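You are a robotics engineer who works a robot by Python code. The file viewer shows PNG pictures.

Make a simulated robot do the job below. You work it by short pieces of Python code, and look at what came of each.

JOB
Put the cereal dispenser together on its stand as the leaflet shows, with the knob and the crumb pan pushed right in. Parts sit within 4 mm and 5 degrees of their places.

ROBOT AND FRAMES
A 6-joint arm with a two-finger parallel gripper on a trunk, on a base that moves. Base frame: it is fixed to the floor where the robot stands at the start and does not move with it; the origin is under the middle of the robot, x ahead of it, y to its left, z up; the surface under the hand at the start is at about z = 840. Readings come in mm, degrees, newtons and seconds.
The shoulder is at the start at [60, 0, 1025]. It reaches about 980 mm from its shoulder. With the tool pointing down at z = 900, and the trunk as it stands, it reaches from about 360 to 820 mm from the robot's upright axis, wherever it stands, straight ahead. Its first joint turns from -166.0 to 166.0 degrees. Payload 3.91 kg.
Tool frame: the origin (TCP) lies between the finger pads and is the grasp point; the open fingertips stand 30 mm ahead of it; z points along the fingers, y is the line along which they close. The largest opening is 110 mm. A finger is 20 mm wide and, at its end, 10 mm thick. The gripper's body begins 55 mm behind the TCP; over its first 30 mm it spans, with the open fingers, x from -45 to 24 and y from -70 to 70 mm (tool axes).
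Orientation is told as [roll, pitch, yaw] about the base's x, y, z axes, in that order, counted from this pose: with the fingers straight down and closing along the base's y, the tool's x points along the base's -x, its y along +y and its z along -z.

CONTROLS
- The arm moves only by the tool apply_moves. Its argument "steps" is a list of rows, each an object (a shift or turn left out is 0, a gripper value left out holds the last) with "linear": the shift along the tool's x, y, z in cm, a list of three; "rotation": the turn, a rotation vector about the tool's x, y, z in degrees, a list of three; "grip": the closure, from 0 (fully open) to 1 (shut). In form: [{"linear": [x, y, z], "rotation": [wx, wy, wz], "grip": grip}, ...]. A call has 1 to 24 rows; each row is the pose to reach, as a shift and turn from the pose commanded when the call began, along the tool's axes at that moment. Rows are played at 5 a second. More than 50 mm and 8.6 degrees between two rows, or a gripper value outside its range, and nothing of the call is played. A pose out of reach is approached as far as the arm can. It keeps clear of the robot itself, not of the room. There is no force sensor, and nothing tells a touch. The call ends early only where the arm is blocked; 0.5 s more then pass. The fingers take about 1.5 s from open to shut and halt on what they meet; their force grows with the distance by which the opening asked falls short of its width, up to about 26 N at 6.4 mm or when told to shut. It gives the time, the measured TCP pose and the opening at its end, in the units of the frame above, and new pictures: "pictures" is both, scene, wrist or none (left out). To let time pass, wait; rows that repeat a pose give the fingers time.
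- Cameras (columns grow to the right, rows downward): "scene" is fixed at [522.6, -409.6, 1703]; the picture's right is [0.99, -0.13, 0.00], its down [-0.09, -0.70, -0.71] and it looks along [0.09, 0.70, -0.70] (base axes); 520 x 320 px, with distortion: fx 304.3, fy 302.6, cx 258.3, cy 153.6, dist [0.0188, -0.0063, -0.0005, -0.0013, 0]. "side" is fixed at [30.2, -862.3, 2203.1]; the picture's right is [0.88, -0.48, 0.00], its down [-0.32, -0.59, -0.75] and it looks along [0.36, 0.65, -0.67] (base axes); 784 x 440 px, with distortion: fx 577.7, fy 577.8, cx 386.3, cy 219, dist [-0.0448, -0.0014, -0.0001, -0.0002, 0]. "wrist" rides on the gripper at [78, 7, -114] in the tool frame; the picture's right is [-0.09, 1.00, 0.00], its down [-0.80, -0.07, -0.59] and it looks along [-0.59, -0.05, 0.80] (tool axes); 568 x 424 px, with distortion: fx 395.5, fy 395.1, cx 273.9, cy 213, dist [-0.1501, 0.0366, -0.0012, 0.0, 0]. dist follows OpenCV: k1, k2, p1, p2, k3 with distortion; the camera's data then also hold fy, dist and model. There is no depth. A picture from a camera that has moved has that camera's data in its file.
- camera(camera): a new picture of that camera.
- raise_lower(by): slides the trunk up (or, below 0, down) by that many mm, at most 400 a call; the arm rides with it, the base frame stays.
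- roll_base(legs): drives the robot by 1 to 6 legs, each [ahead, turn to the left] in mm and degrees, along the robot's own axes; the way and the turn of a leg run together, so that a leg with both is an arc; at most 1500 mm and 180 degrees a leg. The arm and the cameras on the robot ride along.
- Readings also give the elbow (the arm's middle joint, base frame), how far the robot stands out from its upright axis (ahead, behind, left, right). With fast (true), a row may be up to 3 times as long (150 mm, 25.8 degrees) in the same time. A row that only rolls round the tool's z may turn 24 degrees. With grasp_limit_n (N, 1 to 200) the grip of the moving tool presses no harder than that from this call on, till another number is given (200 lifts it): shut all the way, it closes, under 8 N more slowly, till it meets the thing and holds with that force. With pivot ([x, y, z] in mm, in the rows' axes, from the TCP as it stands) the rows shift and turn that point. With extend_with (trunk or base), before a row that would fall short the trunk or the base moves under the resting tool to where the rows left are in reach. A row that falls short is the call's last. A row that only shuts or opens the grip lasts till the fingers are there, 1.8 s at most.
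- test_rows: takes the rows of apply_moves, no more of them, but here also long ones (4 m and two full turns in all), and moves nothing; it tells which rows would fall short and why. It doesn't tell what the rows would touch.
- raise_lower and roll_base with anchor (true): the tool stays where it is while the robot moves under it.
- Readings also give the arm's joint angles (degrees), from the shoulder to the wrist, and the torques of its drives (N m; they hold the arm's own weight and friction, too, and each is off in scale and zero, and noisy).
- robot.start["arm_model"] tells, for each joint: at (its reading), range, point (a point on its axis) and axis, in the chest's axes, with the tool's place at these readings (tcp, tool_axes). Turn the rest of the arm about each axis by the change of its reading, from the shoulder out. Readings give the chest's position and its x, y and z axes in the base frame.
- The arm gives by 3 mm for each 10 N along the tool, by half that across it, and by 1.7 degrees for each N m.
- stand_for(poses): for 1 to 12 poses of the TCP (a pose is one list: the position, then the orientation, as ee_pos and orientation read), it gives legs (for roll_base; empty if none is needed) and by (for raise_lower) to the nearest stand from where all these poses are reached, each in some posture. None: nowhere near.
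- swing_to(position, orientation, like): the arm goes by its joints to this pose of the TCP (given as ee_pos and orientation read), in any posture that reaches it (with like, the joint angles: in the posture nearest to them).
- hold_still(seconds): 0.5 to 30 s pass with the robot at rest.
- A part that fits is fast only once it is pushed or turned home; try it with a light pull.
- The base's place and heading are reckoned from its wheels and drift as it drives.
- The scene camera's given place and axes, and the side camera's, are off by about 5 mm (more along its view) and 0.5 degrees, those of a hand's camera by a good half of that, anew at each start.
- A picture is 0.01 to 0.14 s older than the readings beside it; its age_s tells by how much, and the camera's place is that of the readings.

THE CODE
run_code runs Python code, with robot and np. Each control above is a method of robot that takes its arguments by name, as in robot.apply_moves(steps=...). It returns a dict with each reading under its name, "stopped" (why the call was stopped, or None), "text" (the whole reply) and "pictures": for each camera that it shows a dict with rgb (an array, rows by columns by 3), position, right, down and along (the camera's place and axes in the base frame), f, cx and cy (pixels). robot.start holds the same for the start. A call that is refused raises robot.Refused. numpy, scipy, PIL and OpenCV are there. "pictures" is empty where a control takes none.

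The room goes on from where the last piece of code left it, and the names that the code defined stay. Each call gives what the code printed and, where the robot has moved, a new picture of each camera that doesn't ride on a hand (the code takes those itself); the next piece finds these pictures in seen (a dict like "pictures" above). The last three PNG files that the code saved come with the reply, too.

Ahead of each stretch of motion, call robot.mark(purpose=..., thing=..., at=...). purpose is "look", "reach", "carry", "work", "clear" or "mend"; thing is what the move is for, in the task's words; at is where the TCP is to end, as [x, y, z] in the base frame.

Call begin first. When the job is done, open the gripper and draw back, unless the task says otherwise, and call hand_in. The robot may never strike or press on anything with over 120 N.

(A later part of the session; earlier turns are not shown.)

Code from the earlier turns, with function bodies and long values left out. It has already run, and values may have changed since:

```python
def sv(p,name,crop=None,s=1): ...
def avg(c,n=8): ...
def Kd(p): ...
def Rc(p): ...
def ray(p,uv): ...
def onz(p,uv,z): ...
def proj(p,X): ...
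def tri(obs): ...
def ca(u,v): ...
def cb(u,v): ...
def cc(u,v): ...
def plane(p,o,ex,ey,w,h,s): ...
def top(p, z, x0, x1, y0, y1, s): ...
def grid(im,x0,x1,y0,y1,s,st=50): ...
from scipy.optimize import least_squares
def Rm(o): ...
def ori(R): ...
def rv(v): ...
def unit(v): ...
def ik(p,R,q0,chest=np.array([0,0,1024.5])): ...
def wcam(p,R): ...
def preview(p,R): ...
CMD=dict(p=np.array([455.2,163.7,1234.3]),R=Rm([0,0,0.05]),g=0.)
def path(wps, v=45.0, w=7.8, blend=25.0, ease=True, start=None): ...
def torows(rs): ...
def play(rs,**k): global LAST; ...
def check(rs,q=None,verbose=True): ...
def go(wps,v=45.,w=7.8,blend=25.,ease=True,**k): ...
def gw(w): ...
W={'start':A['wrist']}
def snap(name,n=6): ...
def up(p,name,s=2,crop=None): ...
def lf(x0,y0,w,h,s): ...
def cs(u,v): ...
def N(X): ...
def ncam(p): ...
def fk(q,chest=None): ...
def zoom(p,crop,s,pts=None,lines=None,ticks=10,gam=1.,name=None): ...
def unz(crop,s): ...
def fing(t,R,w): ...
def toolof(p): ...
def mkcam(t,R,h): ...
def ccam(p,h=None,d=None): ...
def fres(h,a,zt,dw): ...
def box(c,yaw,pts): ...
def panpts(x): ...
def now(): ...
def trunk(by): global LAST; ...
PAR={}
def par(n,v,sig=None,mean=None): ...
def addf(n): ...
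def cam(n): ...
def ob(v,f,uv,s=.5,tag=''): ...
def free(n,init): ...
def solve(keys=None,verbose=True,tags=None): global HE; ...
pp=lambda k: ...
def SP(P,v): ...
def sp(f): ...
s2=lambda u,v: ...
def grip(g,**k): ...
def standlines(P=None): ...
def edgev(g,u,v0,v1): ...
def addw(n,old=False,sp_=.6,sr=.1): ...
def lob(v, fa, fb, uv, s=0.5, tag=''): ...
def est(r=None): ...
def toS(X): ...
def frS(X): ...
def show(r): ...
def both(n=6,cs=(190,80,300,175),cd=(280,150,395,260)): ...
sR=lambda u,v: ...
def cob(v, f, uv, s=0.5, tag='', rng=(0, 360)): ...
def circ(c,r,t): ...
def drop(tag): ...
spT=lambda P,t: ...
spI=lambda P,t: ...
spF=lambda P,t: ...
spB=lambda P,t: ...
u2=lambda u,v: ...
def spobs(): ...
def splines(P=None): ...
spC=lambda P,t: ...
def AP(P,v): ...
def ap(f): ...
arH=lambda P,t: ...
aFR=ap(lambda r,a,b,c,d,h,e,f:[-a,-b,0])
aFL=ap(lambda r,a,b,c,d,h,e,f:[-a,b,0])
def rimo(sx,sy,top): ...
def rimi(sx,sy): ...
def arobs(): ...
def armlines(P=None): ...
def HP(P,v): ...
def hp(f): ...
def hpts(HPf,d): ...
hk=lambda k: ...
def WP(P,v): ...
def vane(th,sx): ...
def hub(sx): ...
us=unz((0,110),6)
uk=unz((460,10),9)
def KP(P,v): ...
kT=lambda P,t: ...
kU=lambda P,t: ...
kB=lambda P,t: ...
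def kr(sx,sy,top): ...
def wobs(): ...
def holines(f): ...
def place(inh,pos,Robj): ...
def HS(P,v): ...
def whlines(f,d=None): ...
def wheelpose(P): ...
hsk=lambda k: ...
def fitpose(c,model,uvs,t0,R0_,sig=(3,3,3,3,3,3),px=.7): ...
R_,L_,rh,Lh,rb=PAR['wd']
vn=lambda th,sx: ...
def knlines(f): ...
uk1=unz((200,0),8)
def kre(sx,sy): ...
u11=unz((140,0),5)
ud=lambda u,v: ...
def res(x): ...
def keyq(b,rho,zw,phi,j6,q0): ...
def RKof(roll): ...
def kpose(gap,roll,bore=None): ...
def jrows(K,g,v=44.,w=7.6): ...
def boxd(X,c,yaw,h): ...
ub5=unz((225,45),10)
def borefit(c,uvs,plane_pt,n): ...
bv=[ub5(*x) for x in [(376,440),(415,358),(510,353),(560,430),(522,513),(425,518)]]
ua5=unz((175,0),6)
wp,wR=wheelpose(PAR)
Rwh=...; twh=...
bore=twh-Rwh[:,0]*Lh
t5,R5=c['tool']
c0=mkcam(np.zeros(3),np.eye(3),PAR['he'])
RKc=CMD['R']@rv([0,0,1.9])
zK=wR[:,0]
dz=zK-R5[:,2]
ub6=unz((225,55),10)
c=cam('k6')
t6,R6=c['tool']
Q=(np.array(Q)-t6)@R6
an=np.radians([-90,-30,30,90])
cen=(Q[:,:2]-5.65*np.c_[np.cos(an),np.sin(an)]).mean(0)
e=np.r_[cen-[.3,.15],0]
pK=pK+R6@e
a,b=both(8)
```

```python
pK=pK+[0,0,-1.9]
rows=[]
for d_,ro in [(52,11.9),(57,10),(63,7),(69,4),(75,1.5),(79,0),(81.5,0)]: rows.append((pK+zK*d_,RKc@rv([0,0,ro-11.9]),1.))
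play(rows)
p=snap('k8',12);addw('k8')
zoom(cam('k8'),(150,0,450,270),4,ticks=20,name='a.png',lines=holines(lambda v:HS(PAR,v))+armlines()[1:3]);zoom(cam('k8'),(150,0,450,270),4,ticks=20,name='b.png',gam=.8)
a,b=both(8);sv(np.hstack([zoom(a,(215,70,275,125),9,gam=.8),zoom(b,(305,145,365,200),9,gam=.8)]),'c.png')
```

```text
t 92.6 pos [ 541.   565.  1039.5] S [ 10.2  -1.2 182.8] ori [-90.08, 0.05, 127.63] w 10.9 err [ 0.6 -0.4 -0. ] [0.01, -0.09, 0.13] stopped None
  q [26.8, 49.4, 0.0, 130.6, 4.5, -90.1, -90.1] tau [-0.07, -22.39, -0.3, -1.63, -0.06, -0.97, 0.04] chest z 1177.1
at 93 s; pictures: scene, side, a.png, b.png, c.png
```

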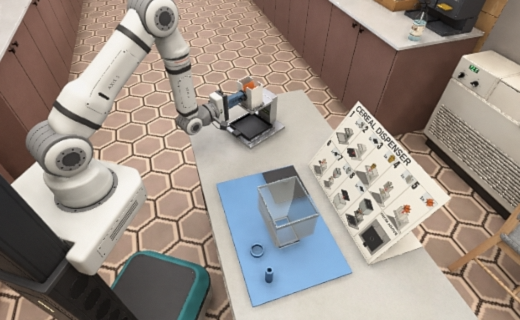

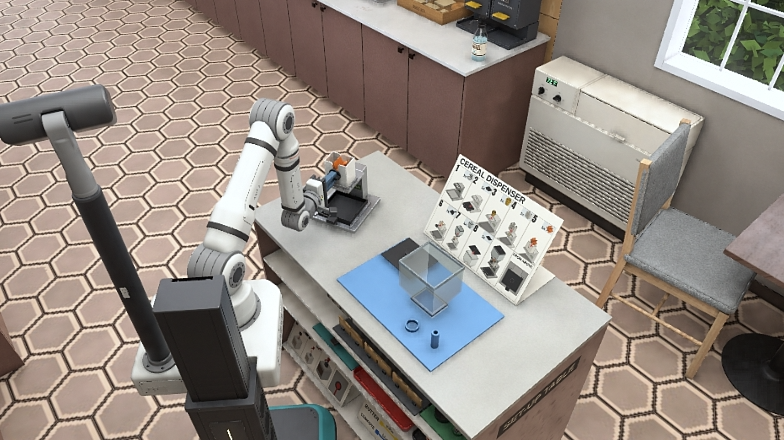

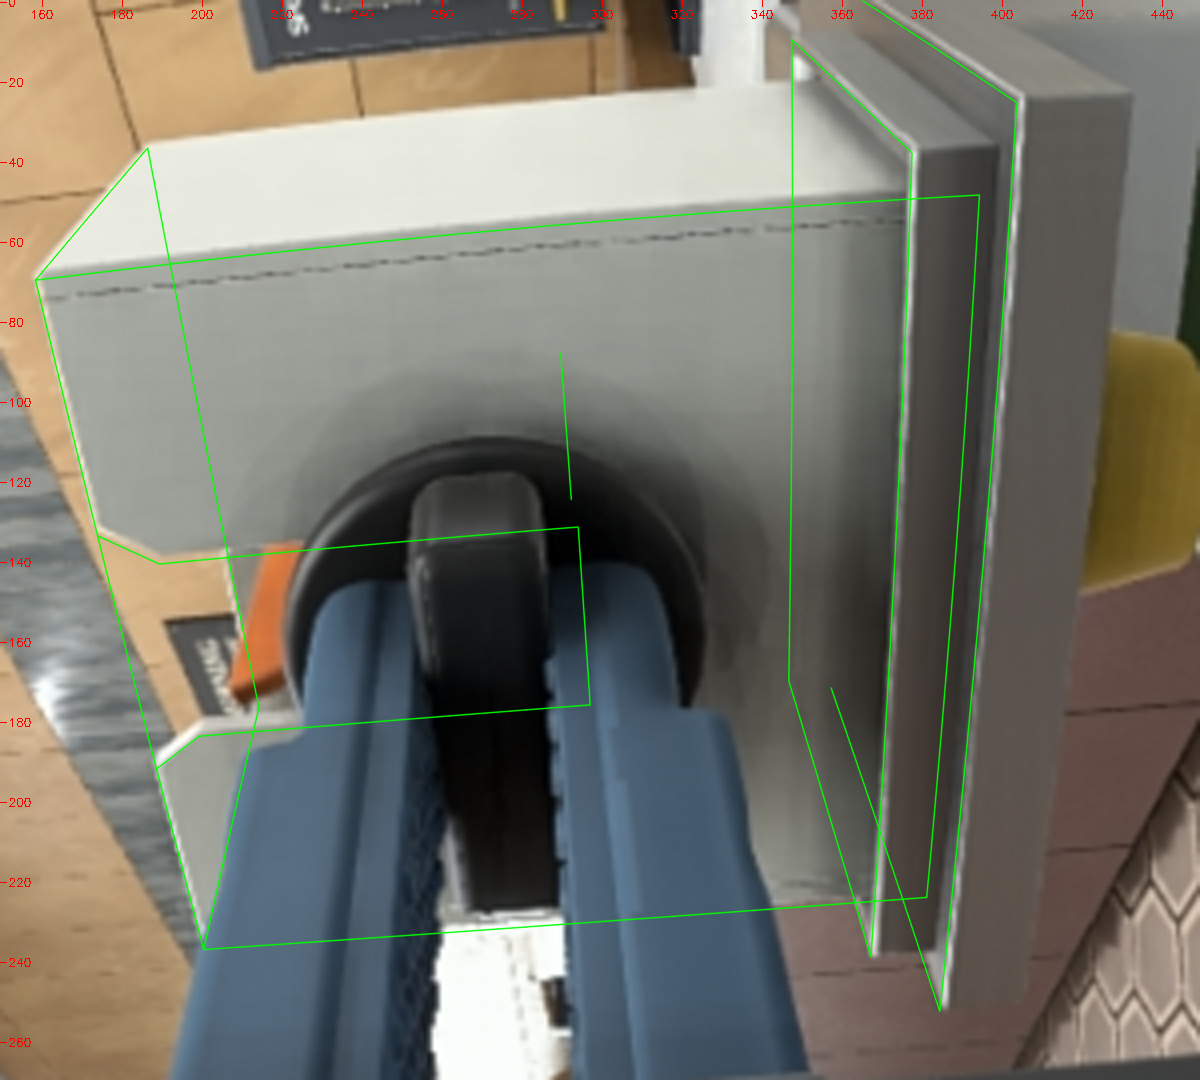

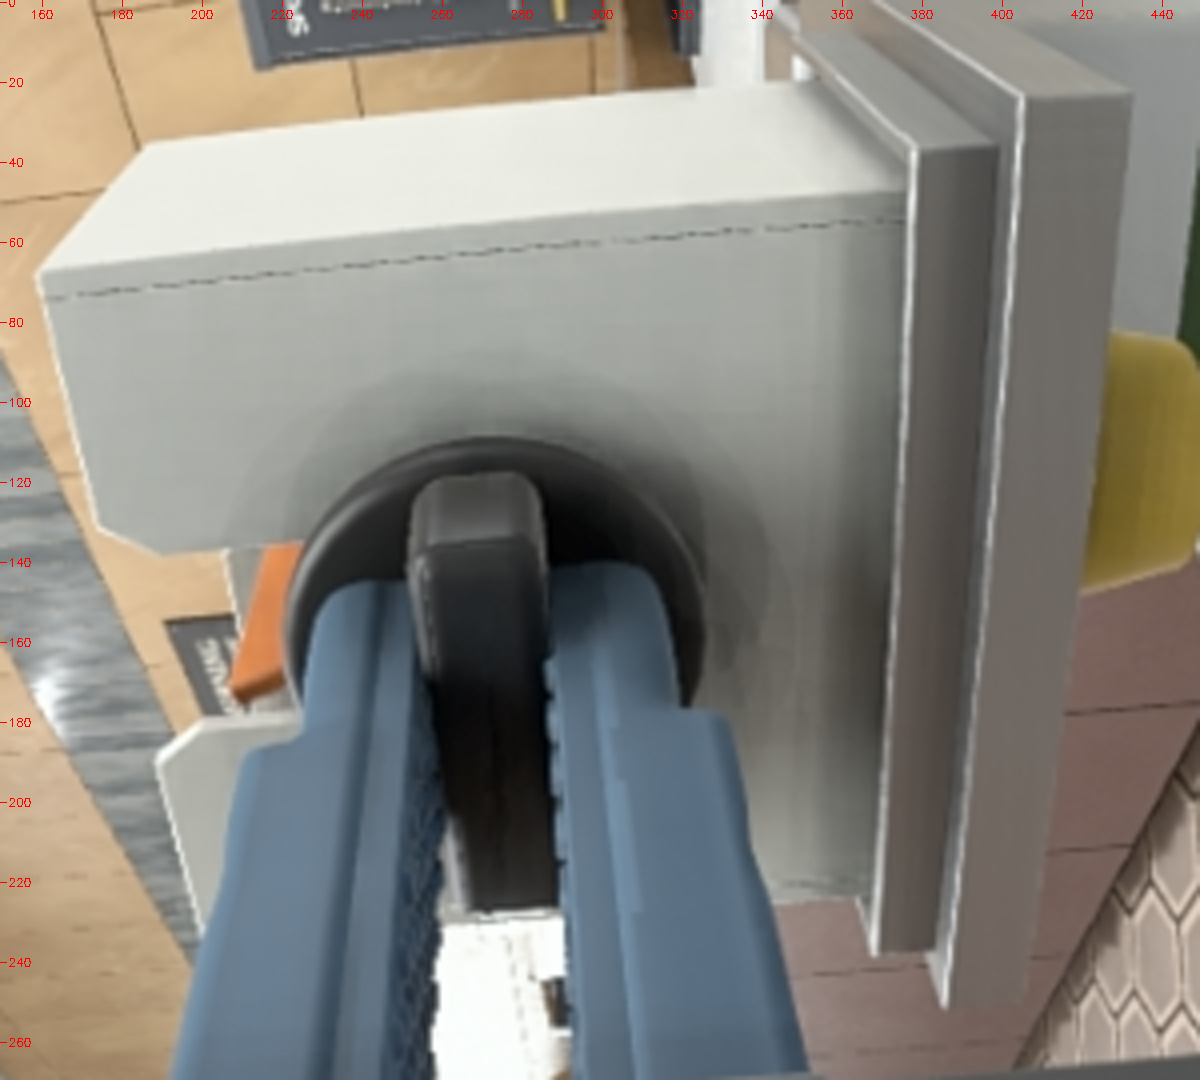

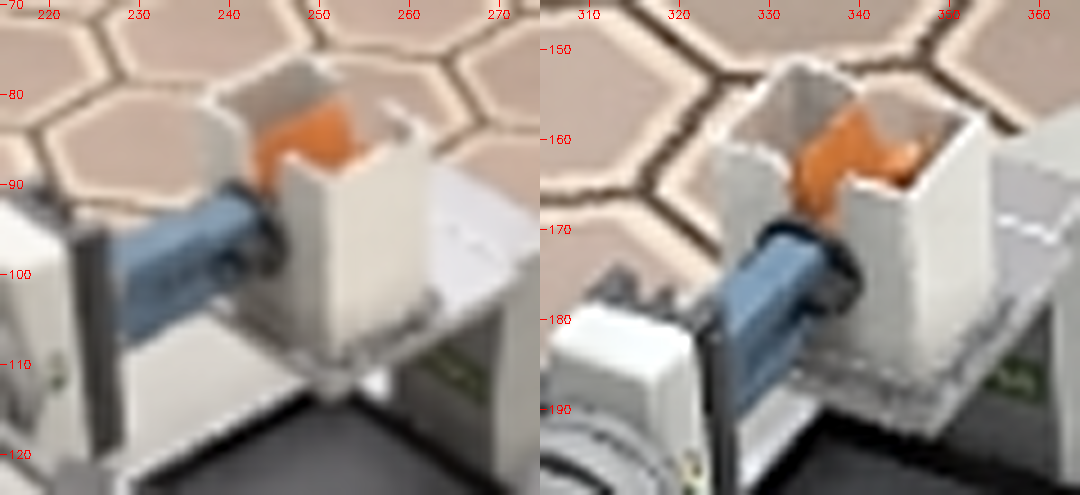

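```python
u12=unz((150,0),4)
def viewfit(n,arm,hou,lines=()):
    drop('t'+n+':');par('hs_'+n,np.r_[PAR['hs'],0,0],[2,1.5,.3,1.5,1.5,1.5])
    def H2(P,v): x=P['hs_'+n];return AP(P,np.array(v,float)@(rv([0,0,x[3]])@rv([x[4],x[5],0])).T+x[:3])
    for f,uv in arm: ob(n,f,uv,.6,'t'+n+':a')
    for k,uv in hou.items(): ob(n,(lambda k:lambda P:hpts(lambda v:H2(P,v),P['hd'])[k])(k),uv,.6,'t'+n+':'+k)
    for a,b,uv in lines: lob(n,(lambda k:lambda P:hpts(lambda v:H2(P,v),P['hd'])[k])(a),(lambda k:lambda P:hpts(lambda v:H2(P,v),P['hd'])[k])(b),uv,.6,'t'+n+':l')
    solve(['v_'+n,'hs_'+n],tags=['t'+n]);drop('t'+n+':');return H2
H2=viewfit('k8',[(aFR,u12(1022,97)),(aFL,u12(945,1008)),(rimo(-1,-1,1),u12(915,151)),(rimo(-1,-1,0),u12(997,146)),(rimo(-1,1,1),u12(873,956))],
  dict(NR=u12(34,274),FR=u12(147,143),cNR=u12(96,527),dNR=u12(157,555),cNL=u12(154,762),dNL=u12(200,731)),[('NR','NRb',[u12(900,189),u12(500,221)]),('NL','NLb',[u12(850,898)])])
t8,R8=cam('k8')['tool'];hc_=H2(PAR,[0,0,PAR['hd'][6]+rh]);hx=unit(H2(PAR,[1,0,0])-H2(PAR,[0,0,0]))
disc=t8+R8@[.3,.15,36.3];print('disc underside rel. housing axle point',(disc-hc_)@wR)
ax=t8+R8@[.3,.15,0]
for xw in [1.,2.2]:
    v=ray(cam('k8'),u12(238,698));o=cam('k8')['position'];X=o+v*(((hc_+hx*(xw-L_))-o)@hx)/(v@hx);q=(X-ax)@wR;print('vane tip',q,np.hypot(q[1],q[2]),np.degrees(np.arctan2(q[2],q[1]))-60)
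```

```text
v_k8 [-0.06, 0.24, 0.31, 0.02, 0.03, 0.0] +- 
hs_k8 [0.2, -0.51, 0.31, -0.17, -0.13, 0.21] +- [0.6, 0.3, 0.2, 0.3, 0.2, 0.4]
rms 0.5
disc underside rel. housing axle point [-32.4  -1.1  -0.4]
vane tip [46.  11.8 30.8] 32.95306356324271 9.024448749953564
vane tip [47.2 12.5 31.1] 33.477341304340314 8.092960362975901
at 93 s; pictures: none, as the robot has not moved
```

```python
pK2=CMD['p']+wR@[0,1.1,.2];RK0=CMD['R']
play([(pK2+zK*d_,RK0@rv([0,0,ro]),1.) for d_,ro in [(1.5,-3),(3,-6.5),(4,-8.2)]])
p=snap('k9',12);addw('k9')
zoom(cam('k9'),(150,0,450,270),4,ticks=20,name='a.png',lines=holines(lambda v:HS(PAR,v))+armlines()[1:3]);zoom(cam('k9'),(150,0,450,270),4,ticks=20,name='b.png',gam=.8);
```

```text
t 93.5 pos [ 541.3  567.7 1040.8] S [ 12.1   0.8 184.2] ori [-90.0, 7.93, 127.51] w 10.9 err [-1.6 -1.   1.2] [0.22, 0.16, 0.01] stopped None
  q [26.5, 49.4, 0.0, 130.4, 4.9, -89.8, -98.0] tau [-1.74, -23.26, 0.14, -3.3, -0.24, -0.7, 0.01] chest z 1177.9
at 93 s; pictures: scene, side, a.png, b.png
```

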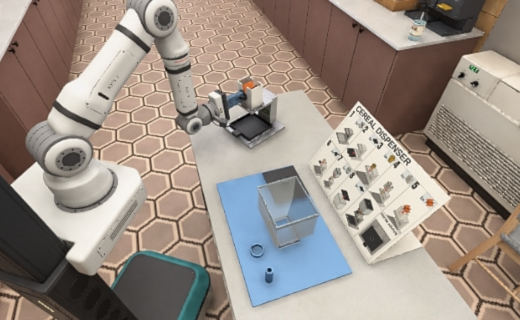

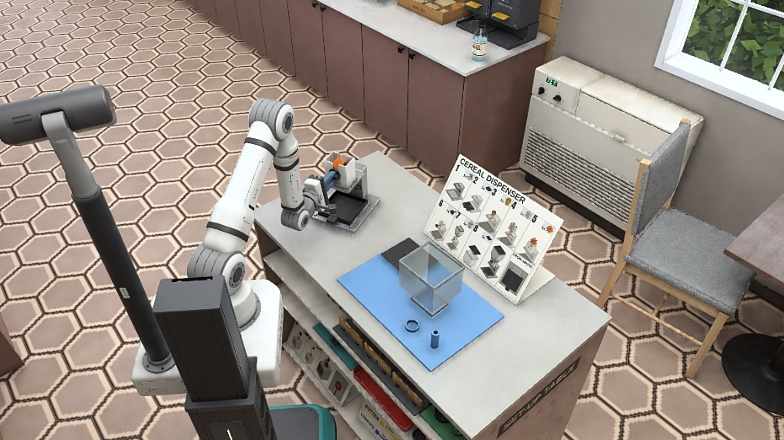

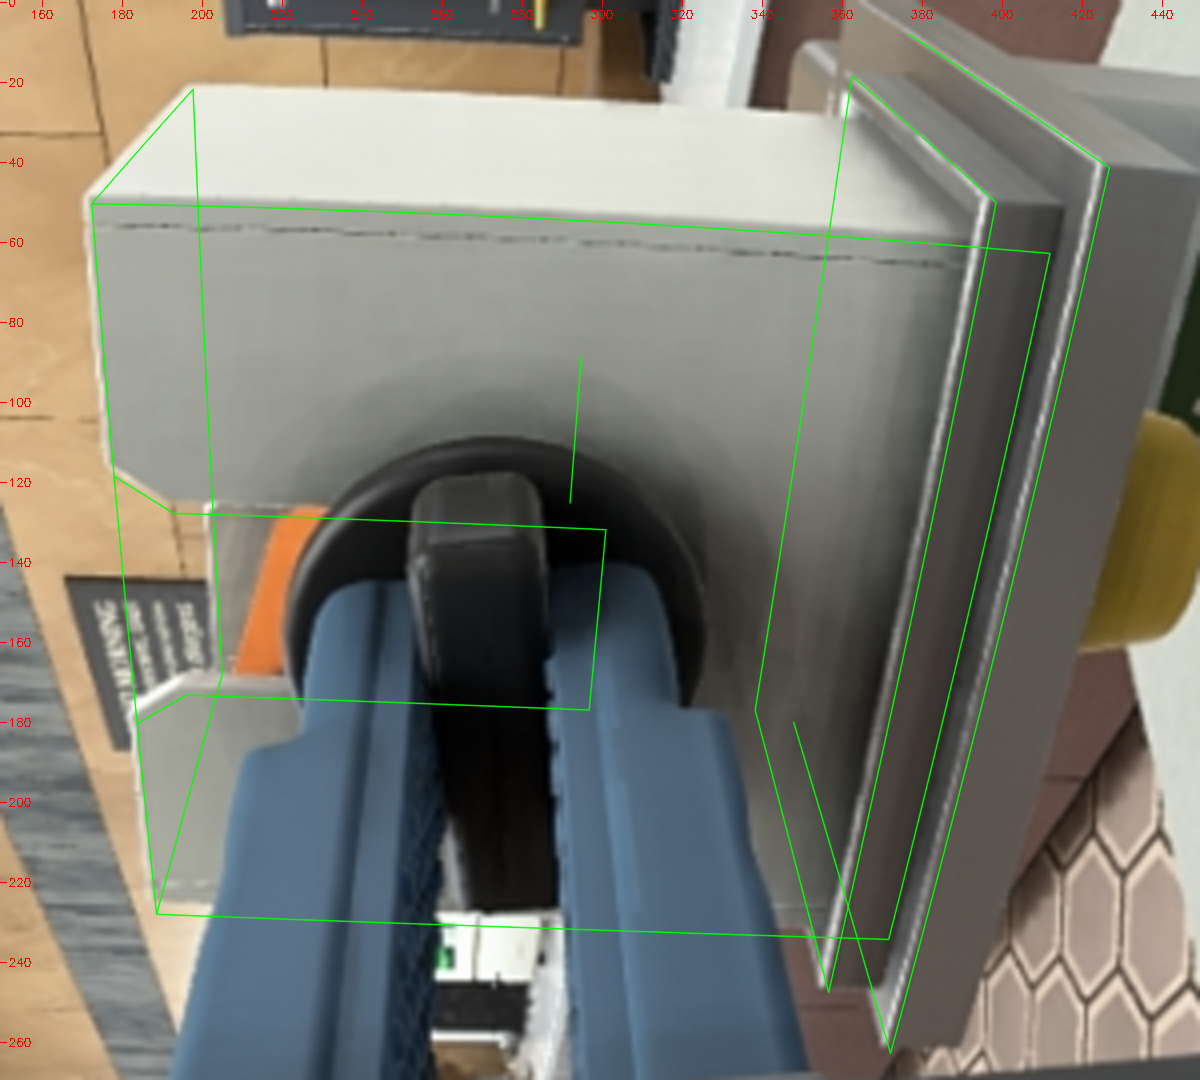

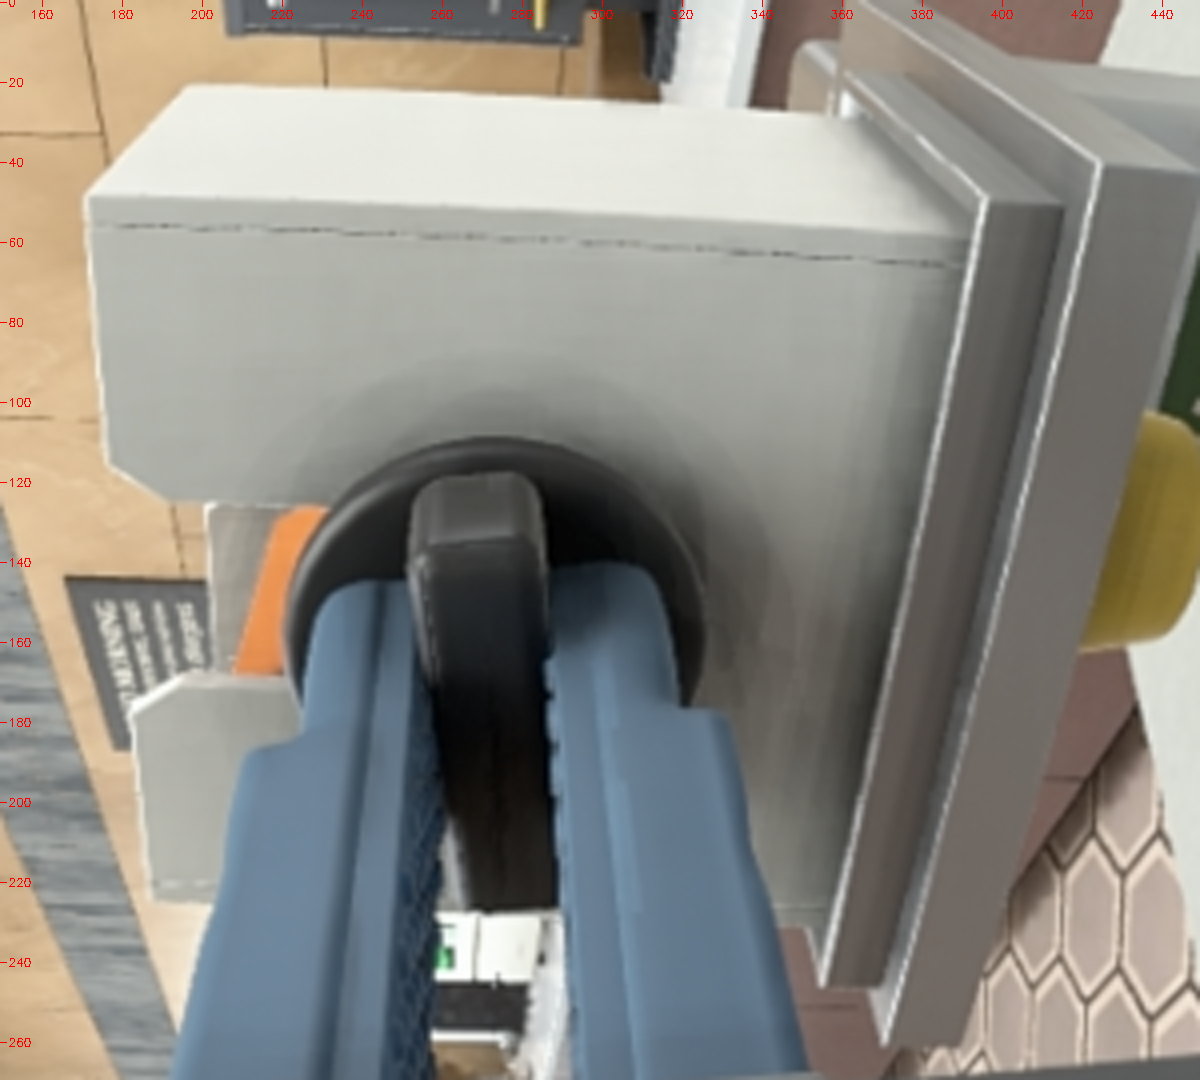

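```python
H2=viewfit('k9',[(aFR,u12(1101,165)),(aFL,u12(886,1045)),(rimo(-1,-1,1),u12(986,201)),(rimo(-1,-1,0),u12(1062,206)),(rimo(-1,1,1),u12(822,987))],
  dict(NR=u12(84,197),FR=u12(187,85),cNR=u12(105,466),dNR=u12(168,500),cNL=u12(129,713),dNL=u12(185,683),NL=u12(150,901)),[('NR','NRb',[u12(965,238),u12(500,208)]),('NL','NLb',[u12(800,926)])])
t8,R8=cam('k9')['tool'];hc_=H2(PAR,[0,0,PAR['hd'][6]+rh]);hx=unit(H2(PAR,[1,0,0])-H2(PAR,[0,0,0]))
disc=t8+R8@[.3,.15,36.3];print('disc underside rel. housing axle point',(disc-hc_)@wR, 'TCP',toS(t8))
ax=t8+R8@[.3,.15,0]
# roll from the vane's tip edge
def vaneroll(c,ax,uvs):
    out=[]
    for uv in uvs:
        v=ray(c,uv)@wR;o=(c['position']-ax)@wR
        A_=v[1]**2+v[2]**2;B_=2*(o[1]*v[1]+o[2]*v[2]);C_=o[1]**2+o[2]**2-R_**2
        s=(-B_+np.sqrt(max(B_*B_-4*A_*C_,0)))/2/A_;q=o+s*v;out.append((q[0].round(1),(np.degrees(np.arctan2(q[2],q[1]))-60).round(1)))
    return out
print(vaneroll(cam('k9'),ax,[u12(234,672),u12(275,522)]));print(vaneroll(cam('k8'),cam('k8')['tool'][0]+cam('k8')['tool'][1]@[.3,.15,0],[u12(229,686),u12(265,548)]))
```

```text
v_k9 [-0.62, -0.55, -0.61, -0.0, 0.06, 0.02] +- 
hs_k9 [0.95, -0.27, 0.37, -0.25, -0.07, 0.28] +- [0.7, 0.3, 0.2, 0.3, 0.2, 0.3]
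rms 0.76
disc underside rel. housing axle point [-32.3   0.4  -0. ] TCP [ 11.3   0.7 183.6]
[(np.float64(51.2), np.float64(2.8)), (np.float64(93.6), np.float64(2.5))]
[(np.float64(47.3), np.float64(11.2)), (np.float64(83.4), np.float64(11.6))]
at 93 s; pictures: none, as the robot has not moved
```

```python
pK3=pK2+[0,0,-.3]+wR[:,1]*-.3
play([(pK3+zK*d_,RK0@rv([0,0,ro]),1.) for d_,ro in [(3,-4),(3,0),(5,0),(7,0)]])
p=snap('k10',12);addw('k10')
zoom(cam('k10'),(150,0,450,270),4,ticks=20,name='b.png',gam=.8)
a,b=both(12);sv(np.hstack([zoom(a,(215,70,295,155),7,gam=.8,lines=standlines()[:1]),zoom(b,(305,145,385,230),7,gam=.8,lines=standlines()[:1])]),'c.png')
```

```text
t 94.4 pos [ 541.2  567.3 1040.3] S [ 11.8   0.5 183.6] ori [-90.03, 0.26, 127.49] w 10.9 err [-4.2 -3.   0.9] [-0.19, -0.18, -0.01] stopped None
  q [26.6, 49.4, 0.0, 130.2, 4.8, -89.5, -90.3] tau [-1.1, -21.22, 0.17, -3.75, -0.17, -0.46, -0.01] chest z 1177.9
at 94 s; pictures: scene, side, b.png, c.png
```

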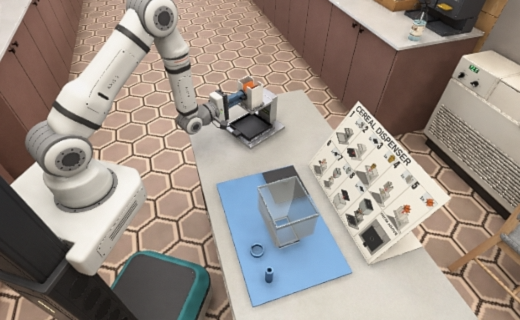

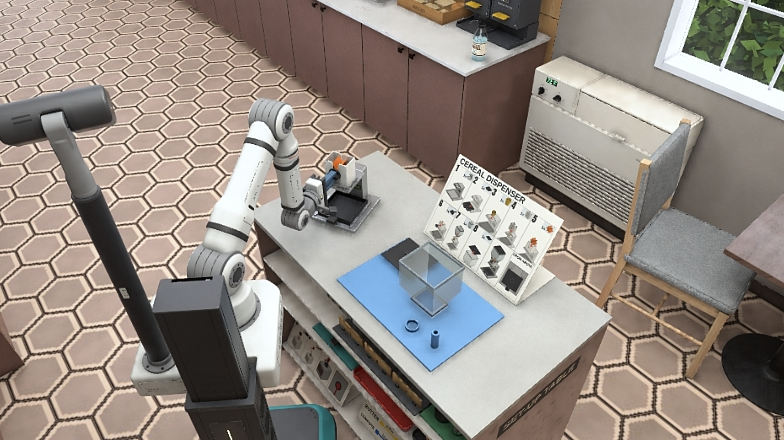

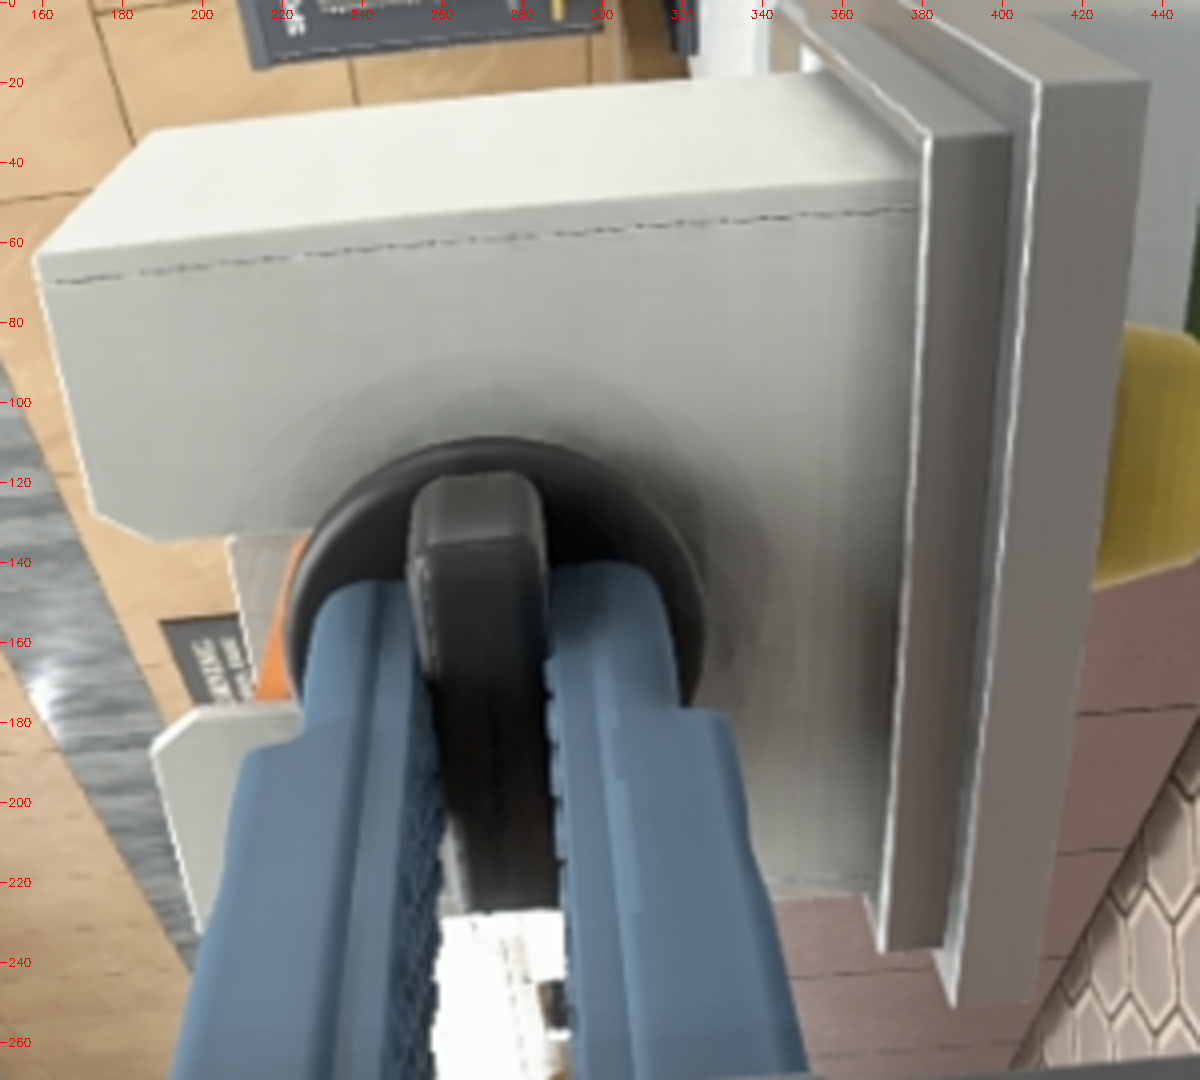

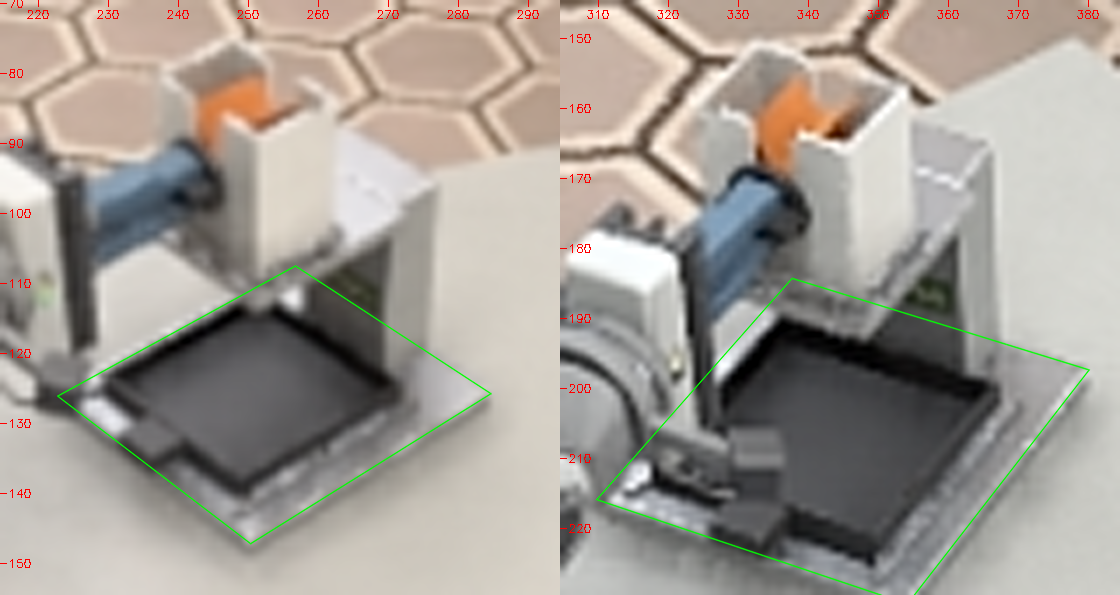

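```python
H2=viewfit('k10',[(aFR,u12(1037,84)),(aFL,u12(955,1006)),(rimo(-1,-1,1),u12(928,137)),(rimo(-1,-1,0),u12(1012,133)),(rimo(-1,1,1),u12(882,951))],
  dict(NR=u12(31,257),FR=u12(149,131),cNR=u12(89,513),dNR=u12(149,542),cNL=u12(149,749),dNL=u12(195,720)),[('NR','NRb',[u12(912,177),u12(500,208)]),('NL','NLb',[u12(850,895)])])
t8,R8=cam('k10')['tool'];hc_=H2(PAR,[0,0,PAR['hd'][6]+rh]);hx=unit(H2(PAR,[1,0,0])-H2(PAR,[0,0,0]))
disc=t8+R8@[.3,.15,36.3];print('disc underside rel. housing axle point',(disc-hc_)@wR, 'TCP',toS(t8))
print(vaneroll(cam('k10'),t8+R8@[.3,.15,0],[u12(255,697),u12(293,545)]))
zoom(W['k10'],(195,120,245,190),14,name='a.png',gam=.8)
i1=zoom(W['k3'],(235,100,310,135),12,gam=.6);i2=zoom(W['k10'],(235,100,310,135),12,gam=.5);sv(np.vstack([i1,i2]),'b.png')
```

```text
v_k10 [-0.26, -0.12, 0.26, 0.02, 0.07, 0.02] +- 
hs_k10 [0.17, -0.44, 0.92, -0.2, -0.09, 1.04] +- [0.7, 0.4, 0.2, 0.3, 0.2, 0.4]
rms 0.79
disc underside rel. housing axle point [-31.9   0.4  -0.2] TCP [ 11.5   0.6 183.9]
[(np.float64(51.8), np.float64(3.1)), (np.float64(94.3), np.float64(2.7))]
at 94 s; pictures: a.png, b.png
```

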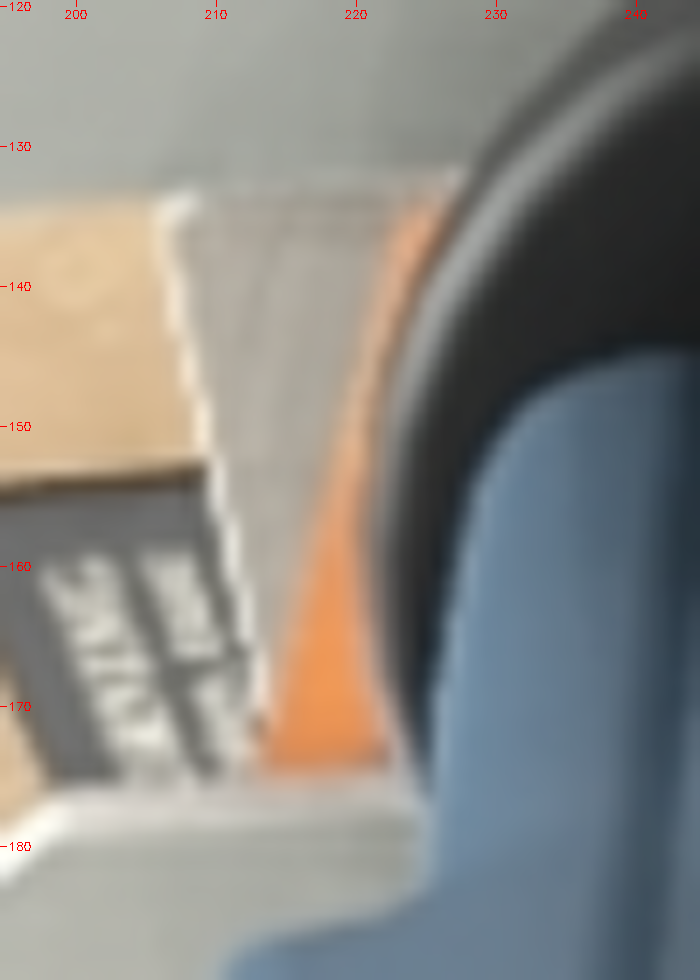

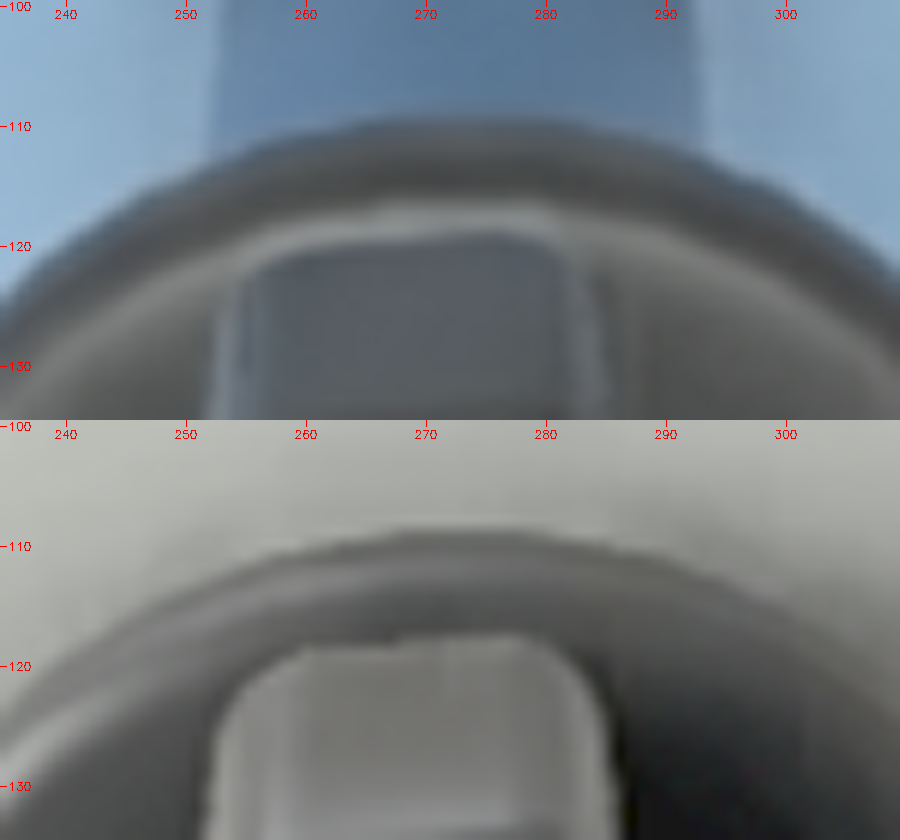

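```python
uw1=unz((350,55),8);uk3=unz((235,100),12)
SIL={'h1':[uk(*x) for x in [(670,264),(515,305),(305,520),(274,650),(420,852),(898,490),(800,705)]],'sp1':[us(*x) for x in [(20,368),(150,403),(270,520),(291,590),(225,697)]],
'k1':[uk1(*x) for x in [(585,548),(400,606),(780,608),(257,870),(914,870),(400,1120),(790,1110)]],'w1':[uw1(*x) for x in [(465,320),(170,445),(90,610),(728,570),(555,832),(640,385)]],
'k3':[uk3(470,115),uk3(150,197),uk3(780,197)]+[unz((205,60),4)(*x) for x in [(62,400),(487,398)]]}
def sil(x):
    out=[]
    for n,uvs in SIL.items():
        c=cam(n)
        for uv in uvs:
            v=ray(c,uv);s0=(np.r_[x[:2],x[2]]-c['position'])@v;X=c['position']+np.linspace(s0-40,s0+40,1601)[:,None]*v
            rr=np.hypot(X[:,0]-x[0],X[:,1]-x[1])-(x[4]-x[5]);zz=np.maximum(X[:,2]-(x[2]-x[5]),(x[3]+x[5])-X[:,2])
            dd=np.hypot(np.maximum(rr,0),np.maximum(zz,0))+np.minimum(np.maximum(rr,zz),0);out.append((dd.min()-x[5])/.3)
    return np.array(out)
t3,R3=cam('k3')['tool']
for rho in [1,2,3]:
    s=least_squares(lambda x:sil(np.r_[x,rho]),[603.3,-38.3,918,911,21.5]);print(rho,s.x,'cost',s.cost.round(1),'underside in tool',t3[2]-s.x[3],'top',t3[2]-s.x[2],np.sqrt(np.diag(np.linalg.inv(s.jac.T@s.jac))))
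```

```text
1 [603.  -38.2 917.7 912.7  21.7] cost 22.7 underside in tool 36.506658065156216 top 31.55600244175139 [0.1 0.1 0.4 0.3 0.1]
2 [603.  -38.2 918.2 912.2  21.7] cost 22.6 underside in tool 37.0378872427367 top 31.00876922332668 [0.1 0.1 0.4 0.3 0.1]
3 [603.  -38.2 918.8 911.7  21.8] cost 22.7 underside in tool 37.58997061128696 top 30.433476446457576 [0.1 0.1 0.4 0.3 0.1]
at 94 s; pictures: none, as the robot has not moved
```

```python
play([(pK3+zK*d_+[0,0,dz],RK0,1.) for d_,dz in [(9,-1.2),(11.5,-2.2)]])
p=snap('k11',12);addw('k11')
zoom(cam('k11'),(150,0,450,270),4,ticks=20,name='b.png',gam=.8);
```

```text
t 95.1 pos [ 542.6  567.5 1041.2] S [ 13.   -0.2 184.5] ori [-90.25, -0.05, 127.57] w 10.9 err [-6.4 -5.5  4. ] [0.19, -0.16, 0.07] stopped None
  q [26.6, 49.6, 0.0, 129.8, 4.7, -89.5, -90.1] tau [0.84, -19.72, 0.14, -5.03, -0.03, 0.8, 0.07] chest z 1177.9
at 95 s; pictures: scene, side, b.png
```

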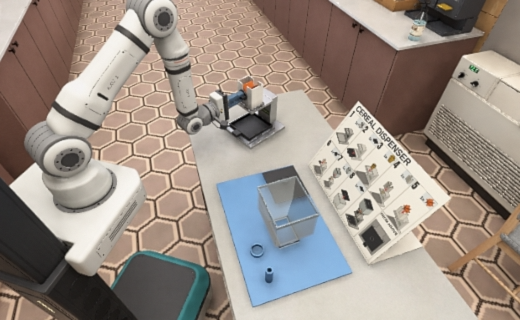

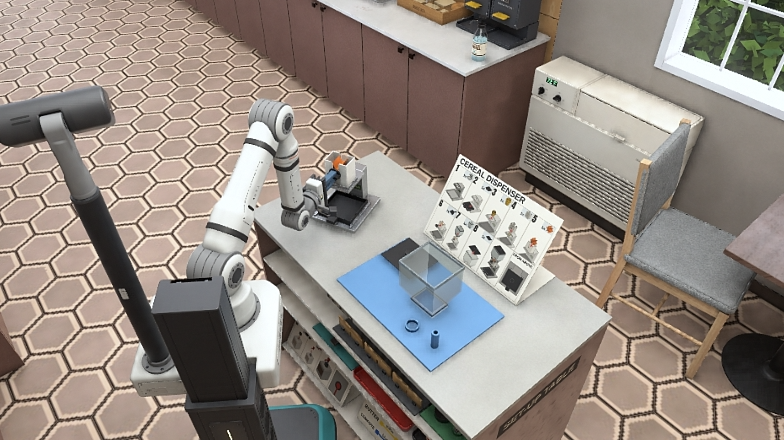

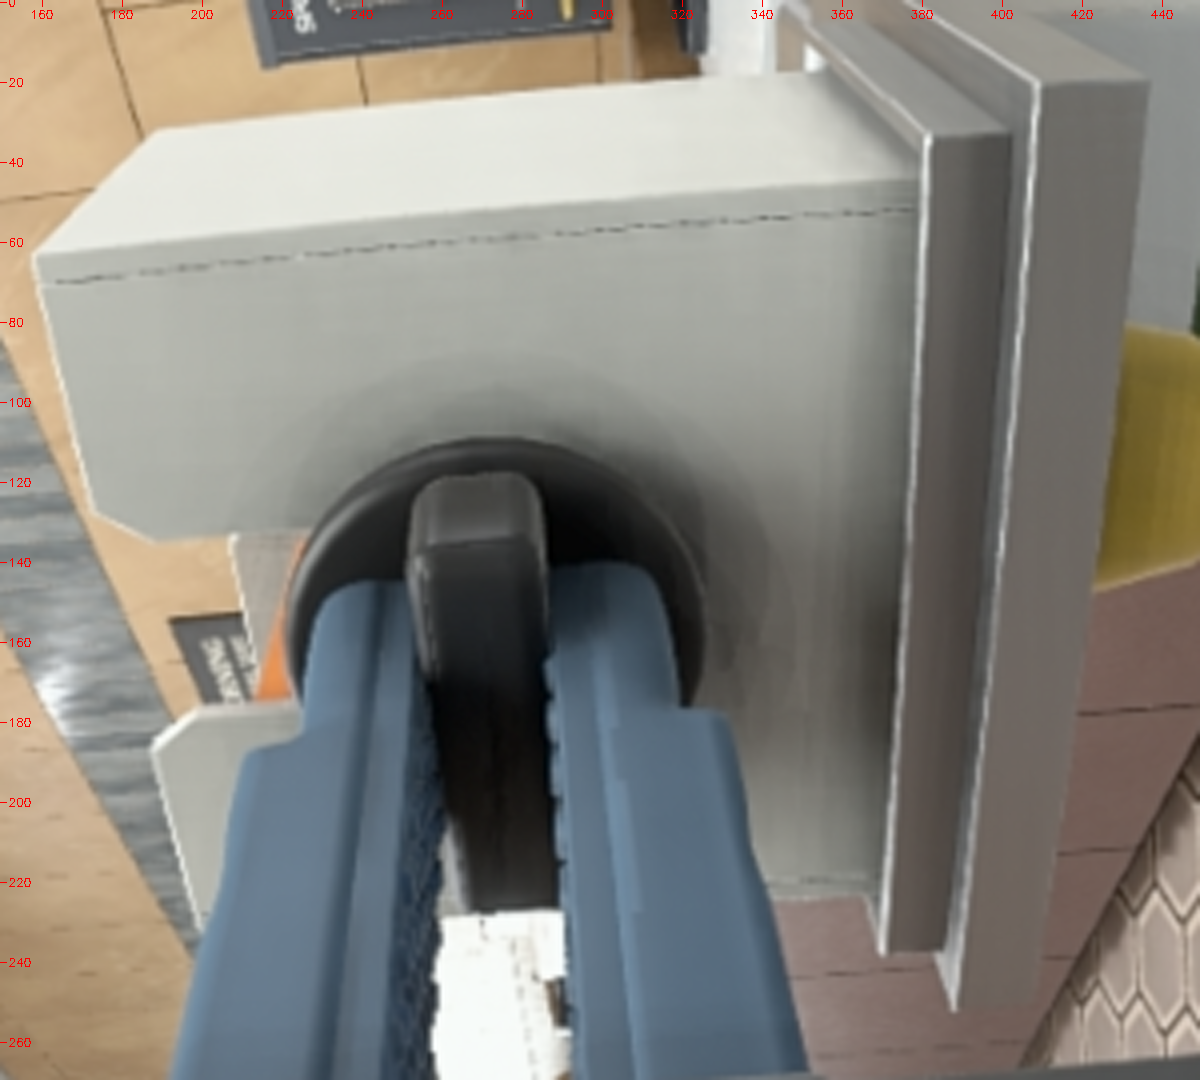

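```python
robot.mark(purpose='clear',thing='knob',at=(pK3-zK*45).tolist())
play([(pK3+zK*7+[0,0,-1.3],RK0,1.),(pK3+zK*3+[0,0,-.5],RK0,1.),(pK3+zK*3+[0,0,-.5],RK0,gw(26))])
play([(pK3+zK*d_+[0,0,-.5],RK0,gw(w_)) for d_,w_ in [(-5,26),(-22,30),(-42,34)]])
p=snap('k12',12);addw('k12')
zoom(cam('k12'),(150,0,450,270),4,ticks=20,name='a.png',gam=.8,lines=armlines()[1:3]);zoom(cam('k12'),(215,60,335,180),9,name='b.png',gam=.55)
a,b=both(12);sv(np.hstack([zoom(a,(215,70,295,155),7,gam=.8,lines=standlines()[:1]),zoom(b,(305,145,385,230),7,gam=.8,lines=standlines()[:1])]),'c.png')
```

```text
t 96.1 pos [ 540.9  567.5 1039.9] S [ 11.6   0.9 183.2] ori [-90.33, -0.04, 127.48] w 25.6 err [-1.4 -0.3  1. ] [0.23, -0.24, -0.02] stopped None
  q [26.6, 49.6, 0.0, 130.3, 4.8, -90.3, -90.0] tau [-1.73, -23.07, 0.48, -2.68, -0.24, -0.86, -0.02] chest z 1177.7
t 97.1 pos [ 506.7  540.1 1037.9] S [-32.2   0.2 181.2] ori [-90.01, -0.21, 127.43] w 34.3 err [ 0.1 -0.3 -1. ] [0.17, 0.12, -0.07] stopped None
  q [26.0, 49.1, 0.0, 137.4, 5.4, -96.4, -89.2] tau [-0.87, -21.33, 0.24, -1.14, 0.05, -1.16, 0.03] chest z 1177.8
at 97 s; pictures: scene, side, a.png, b.png, c.png
```

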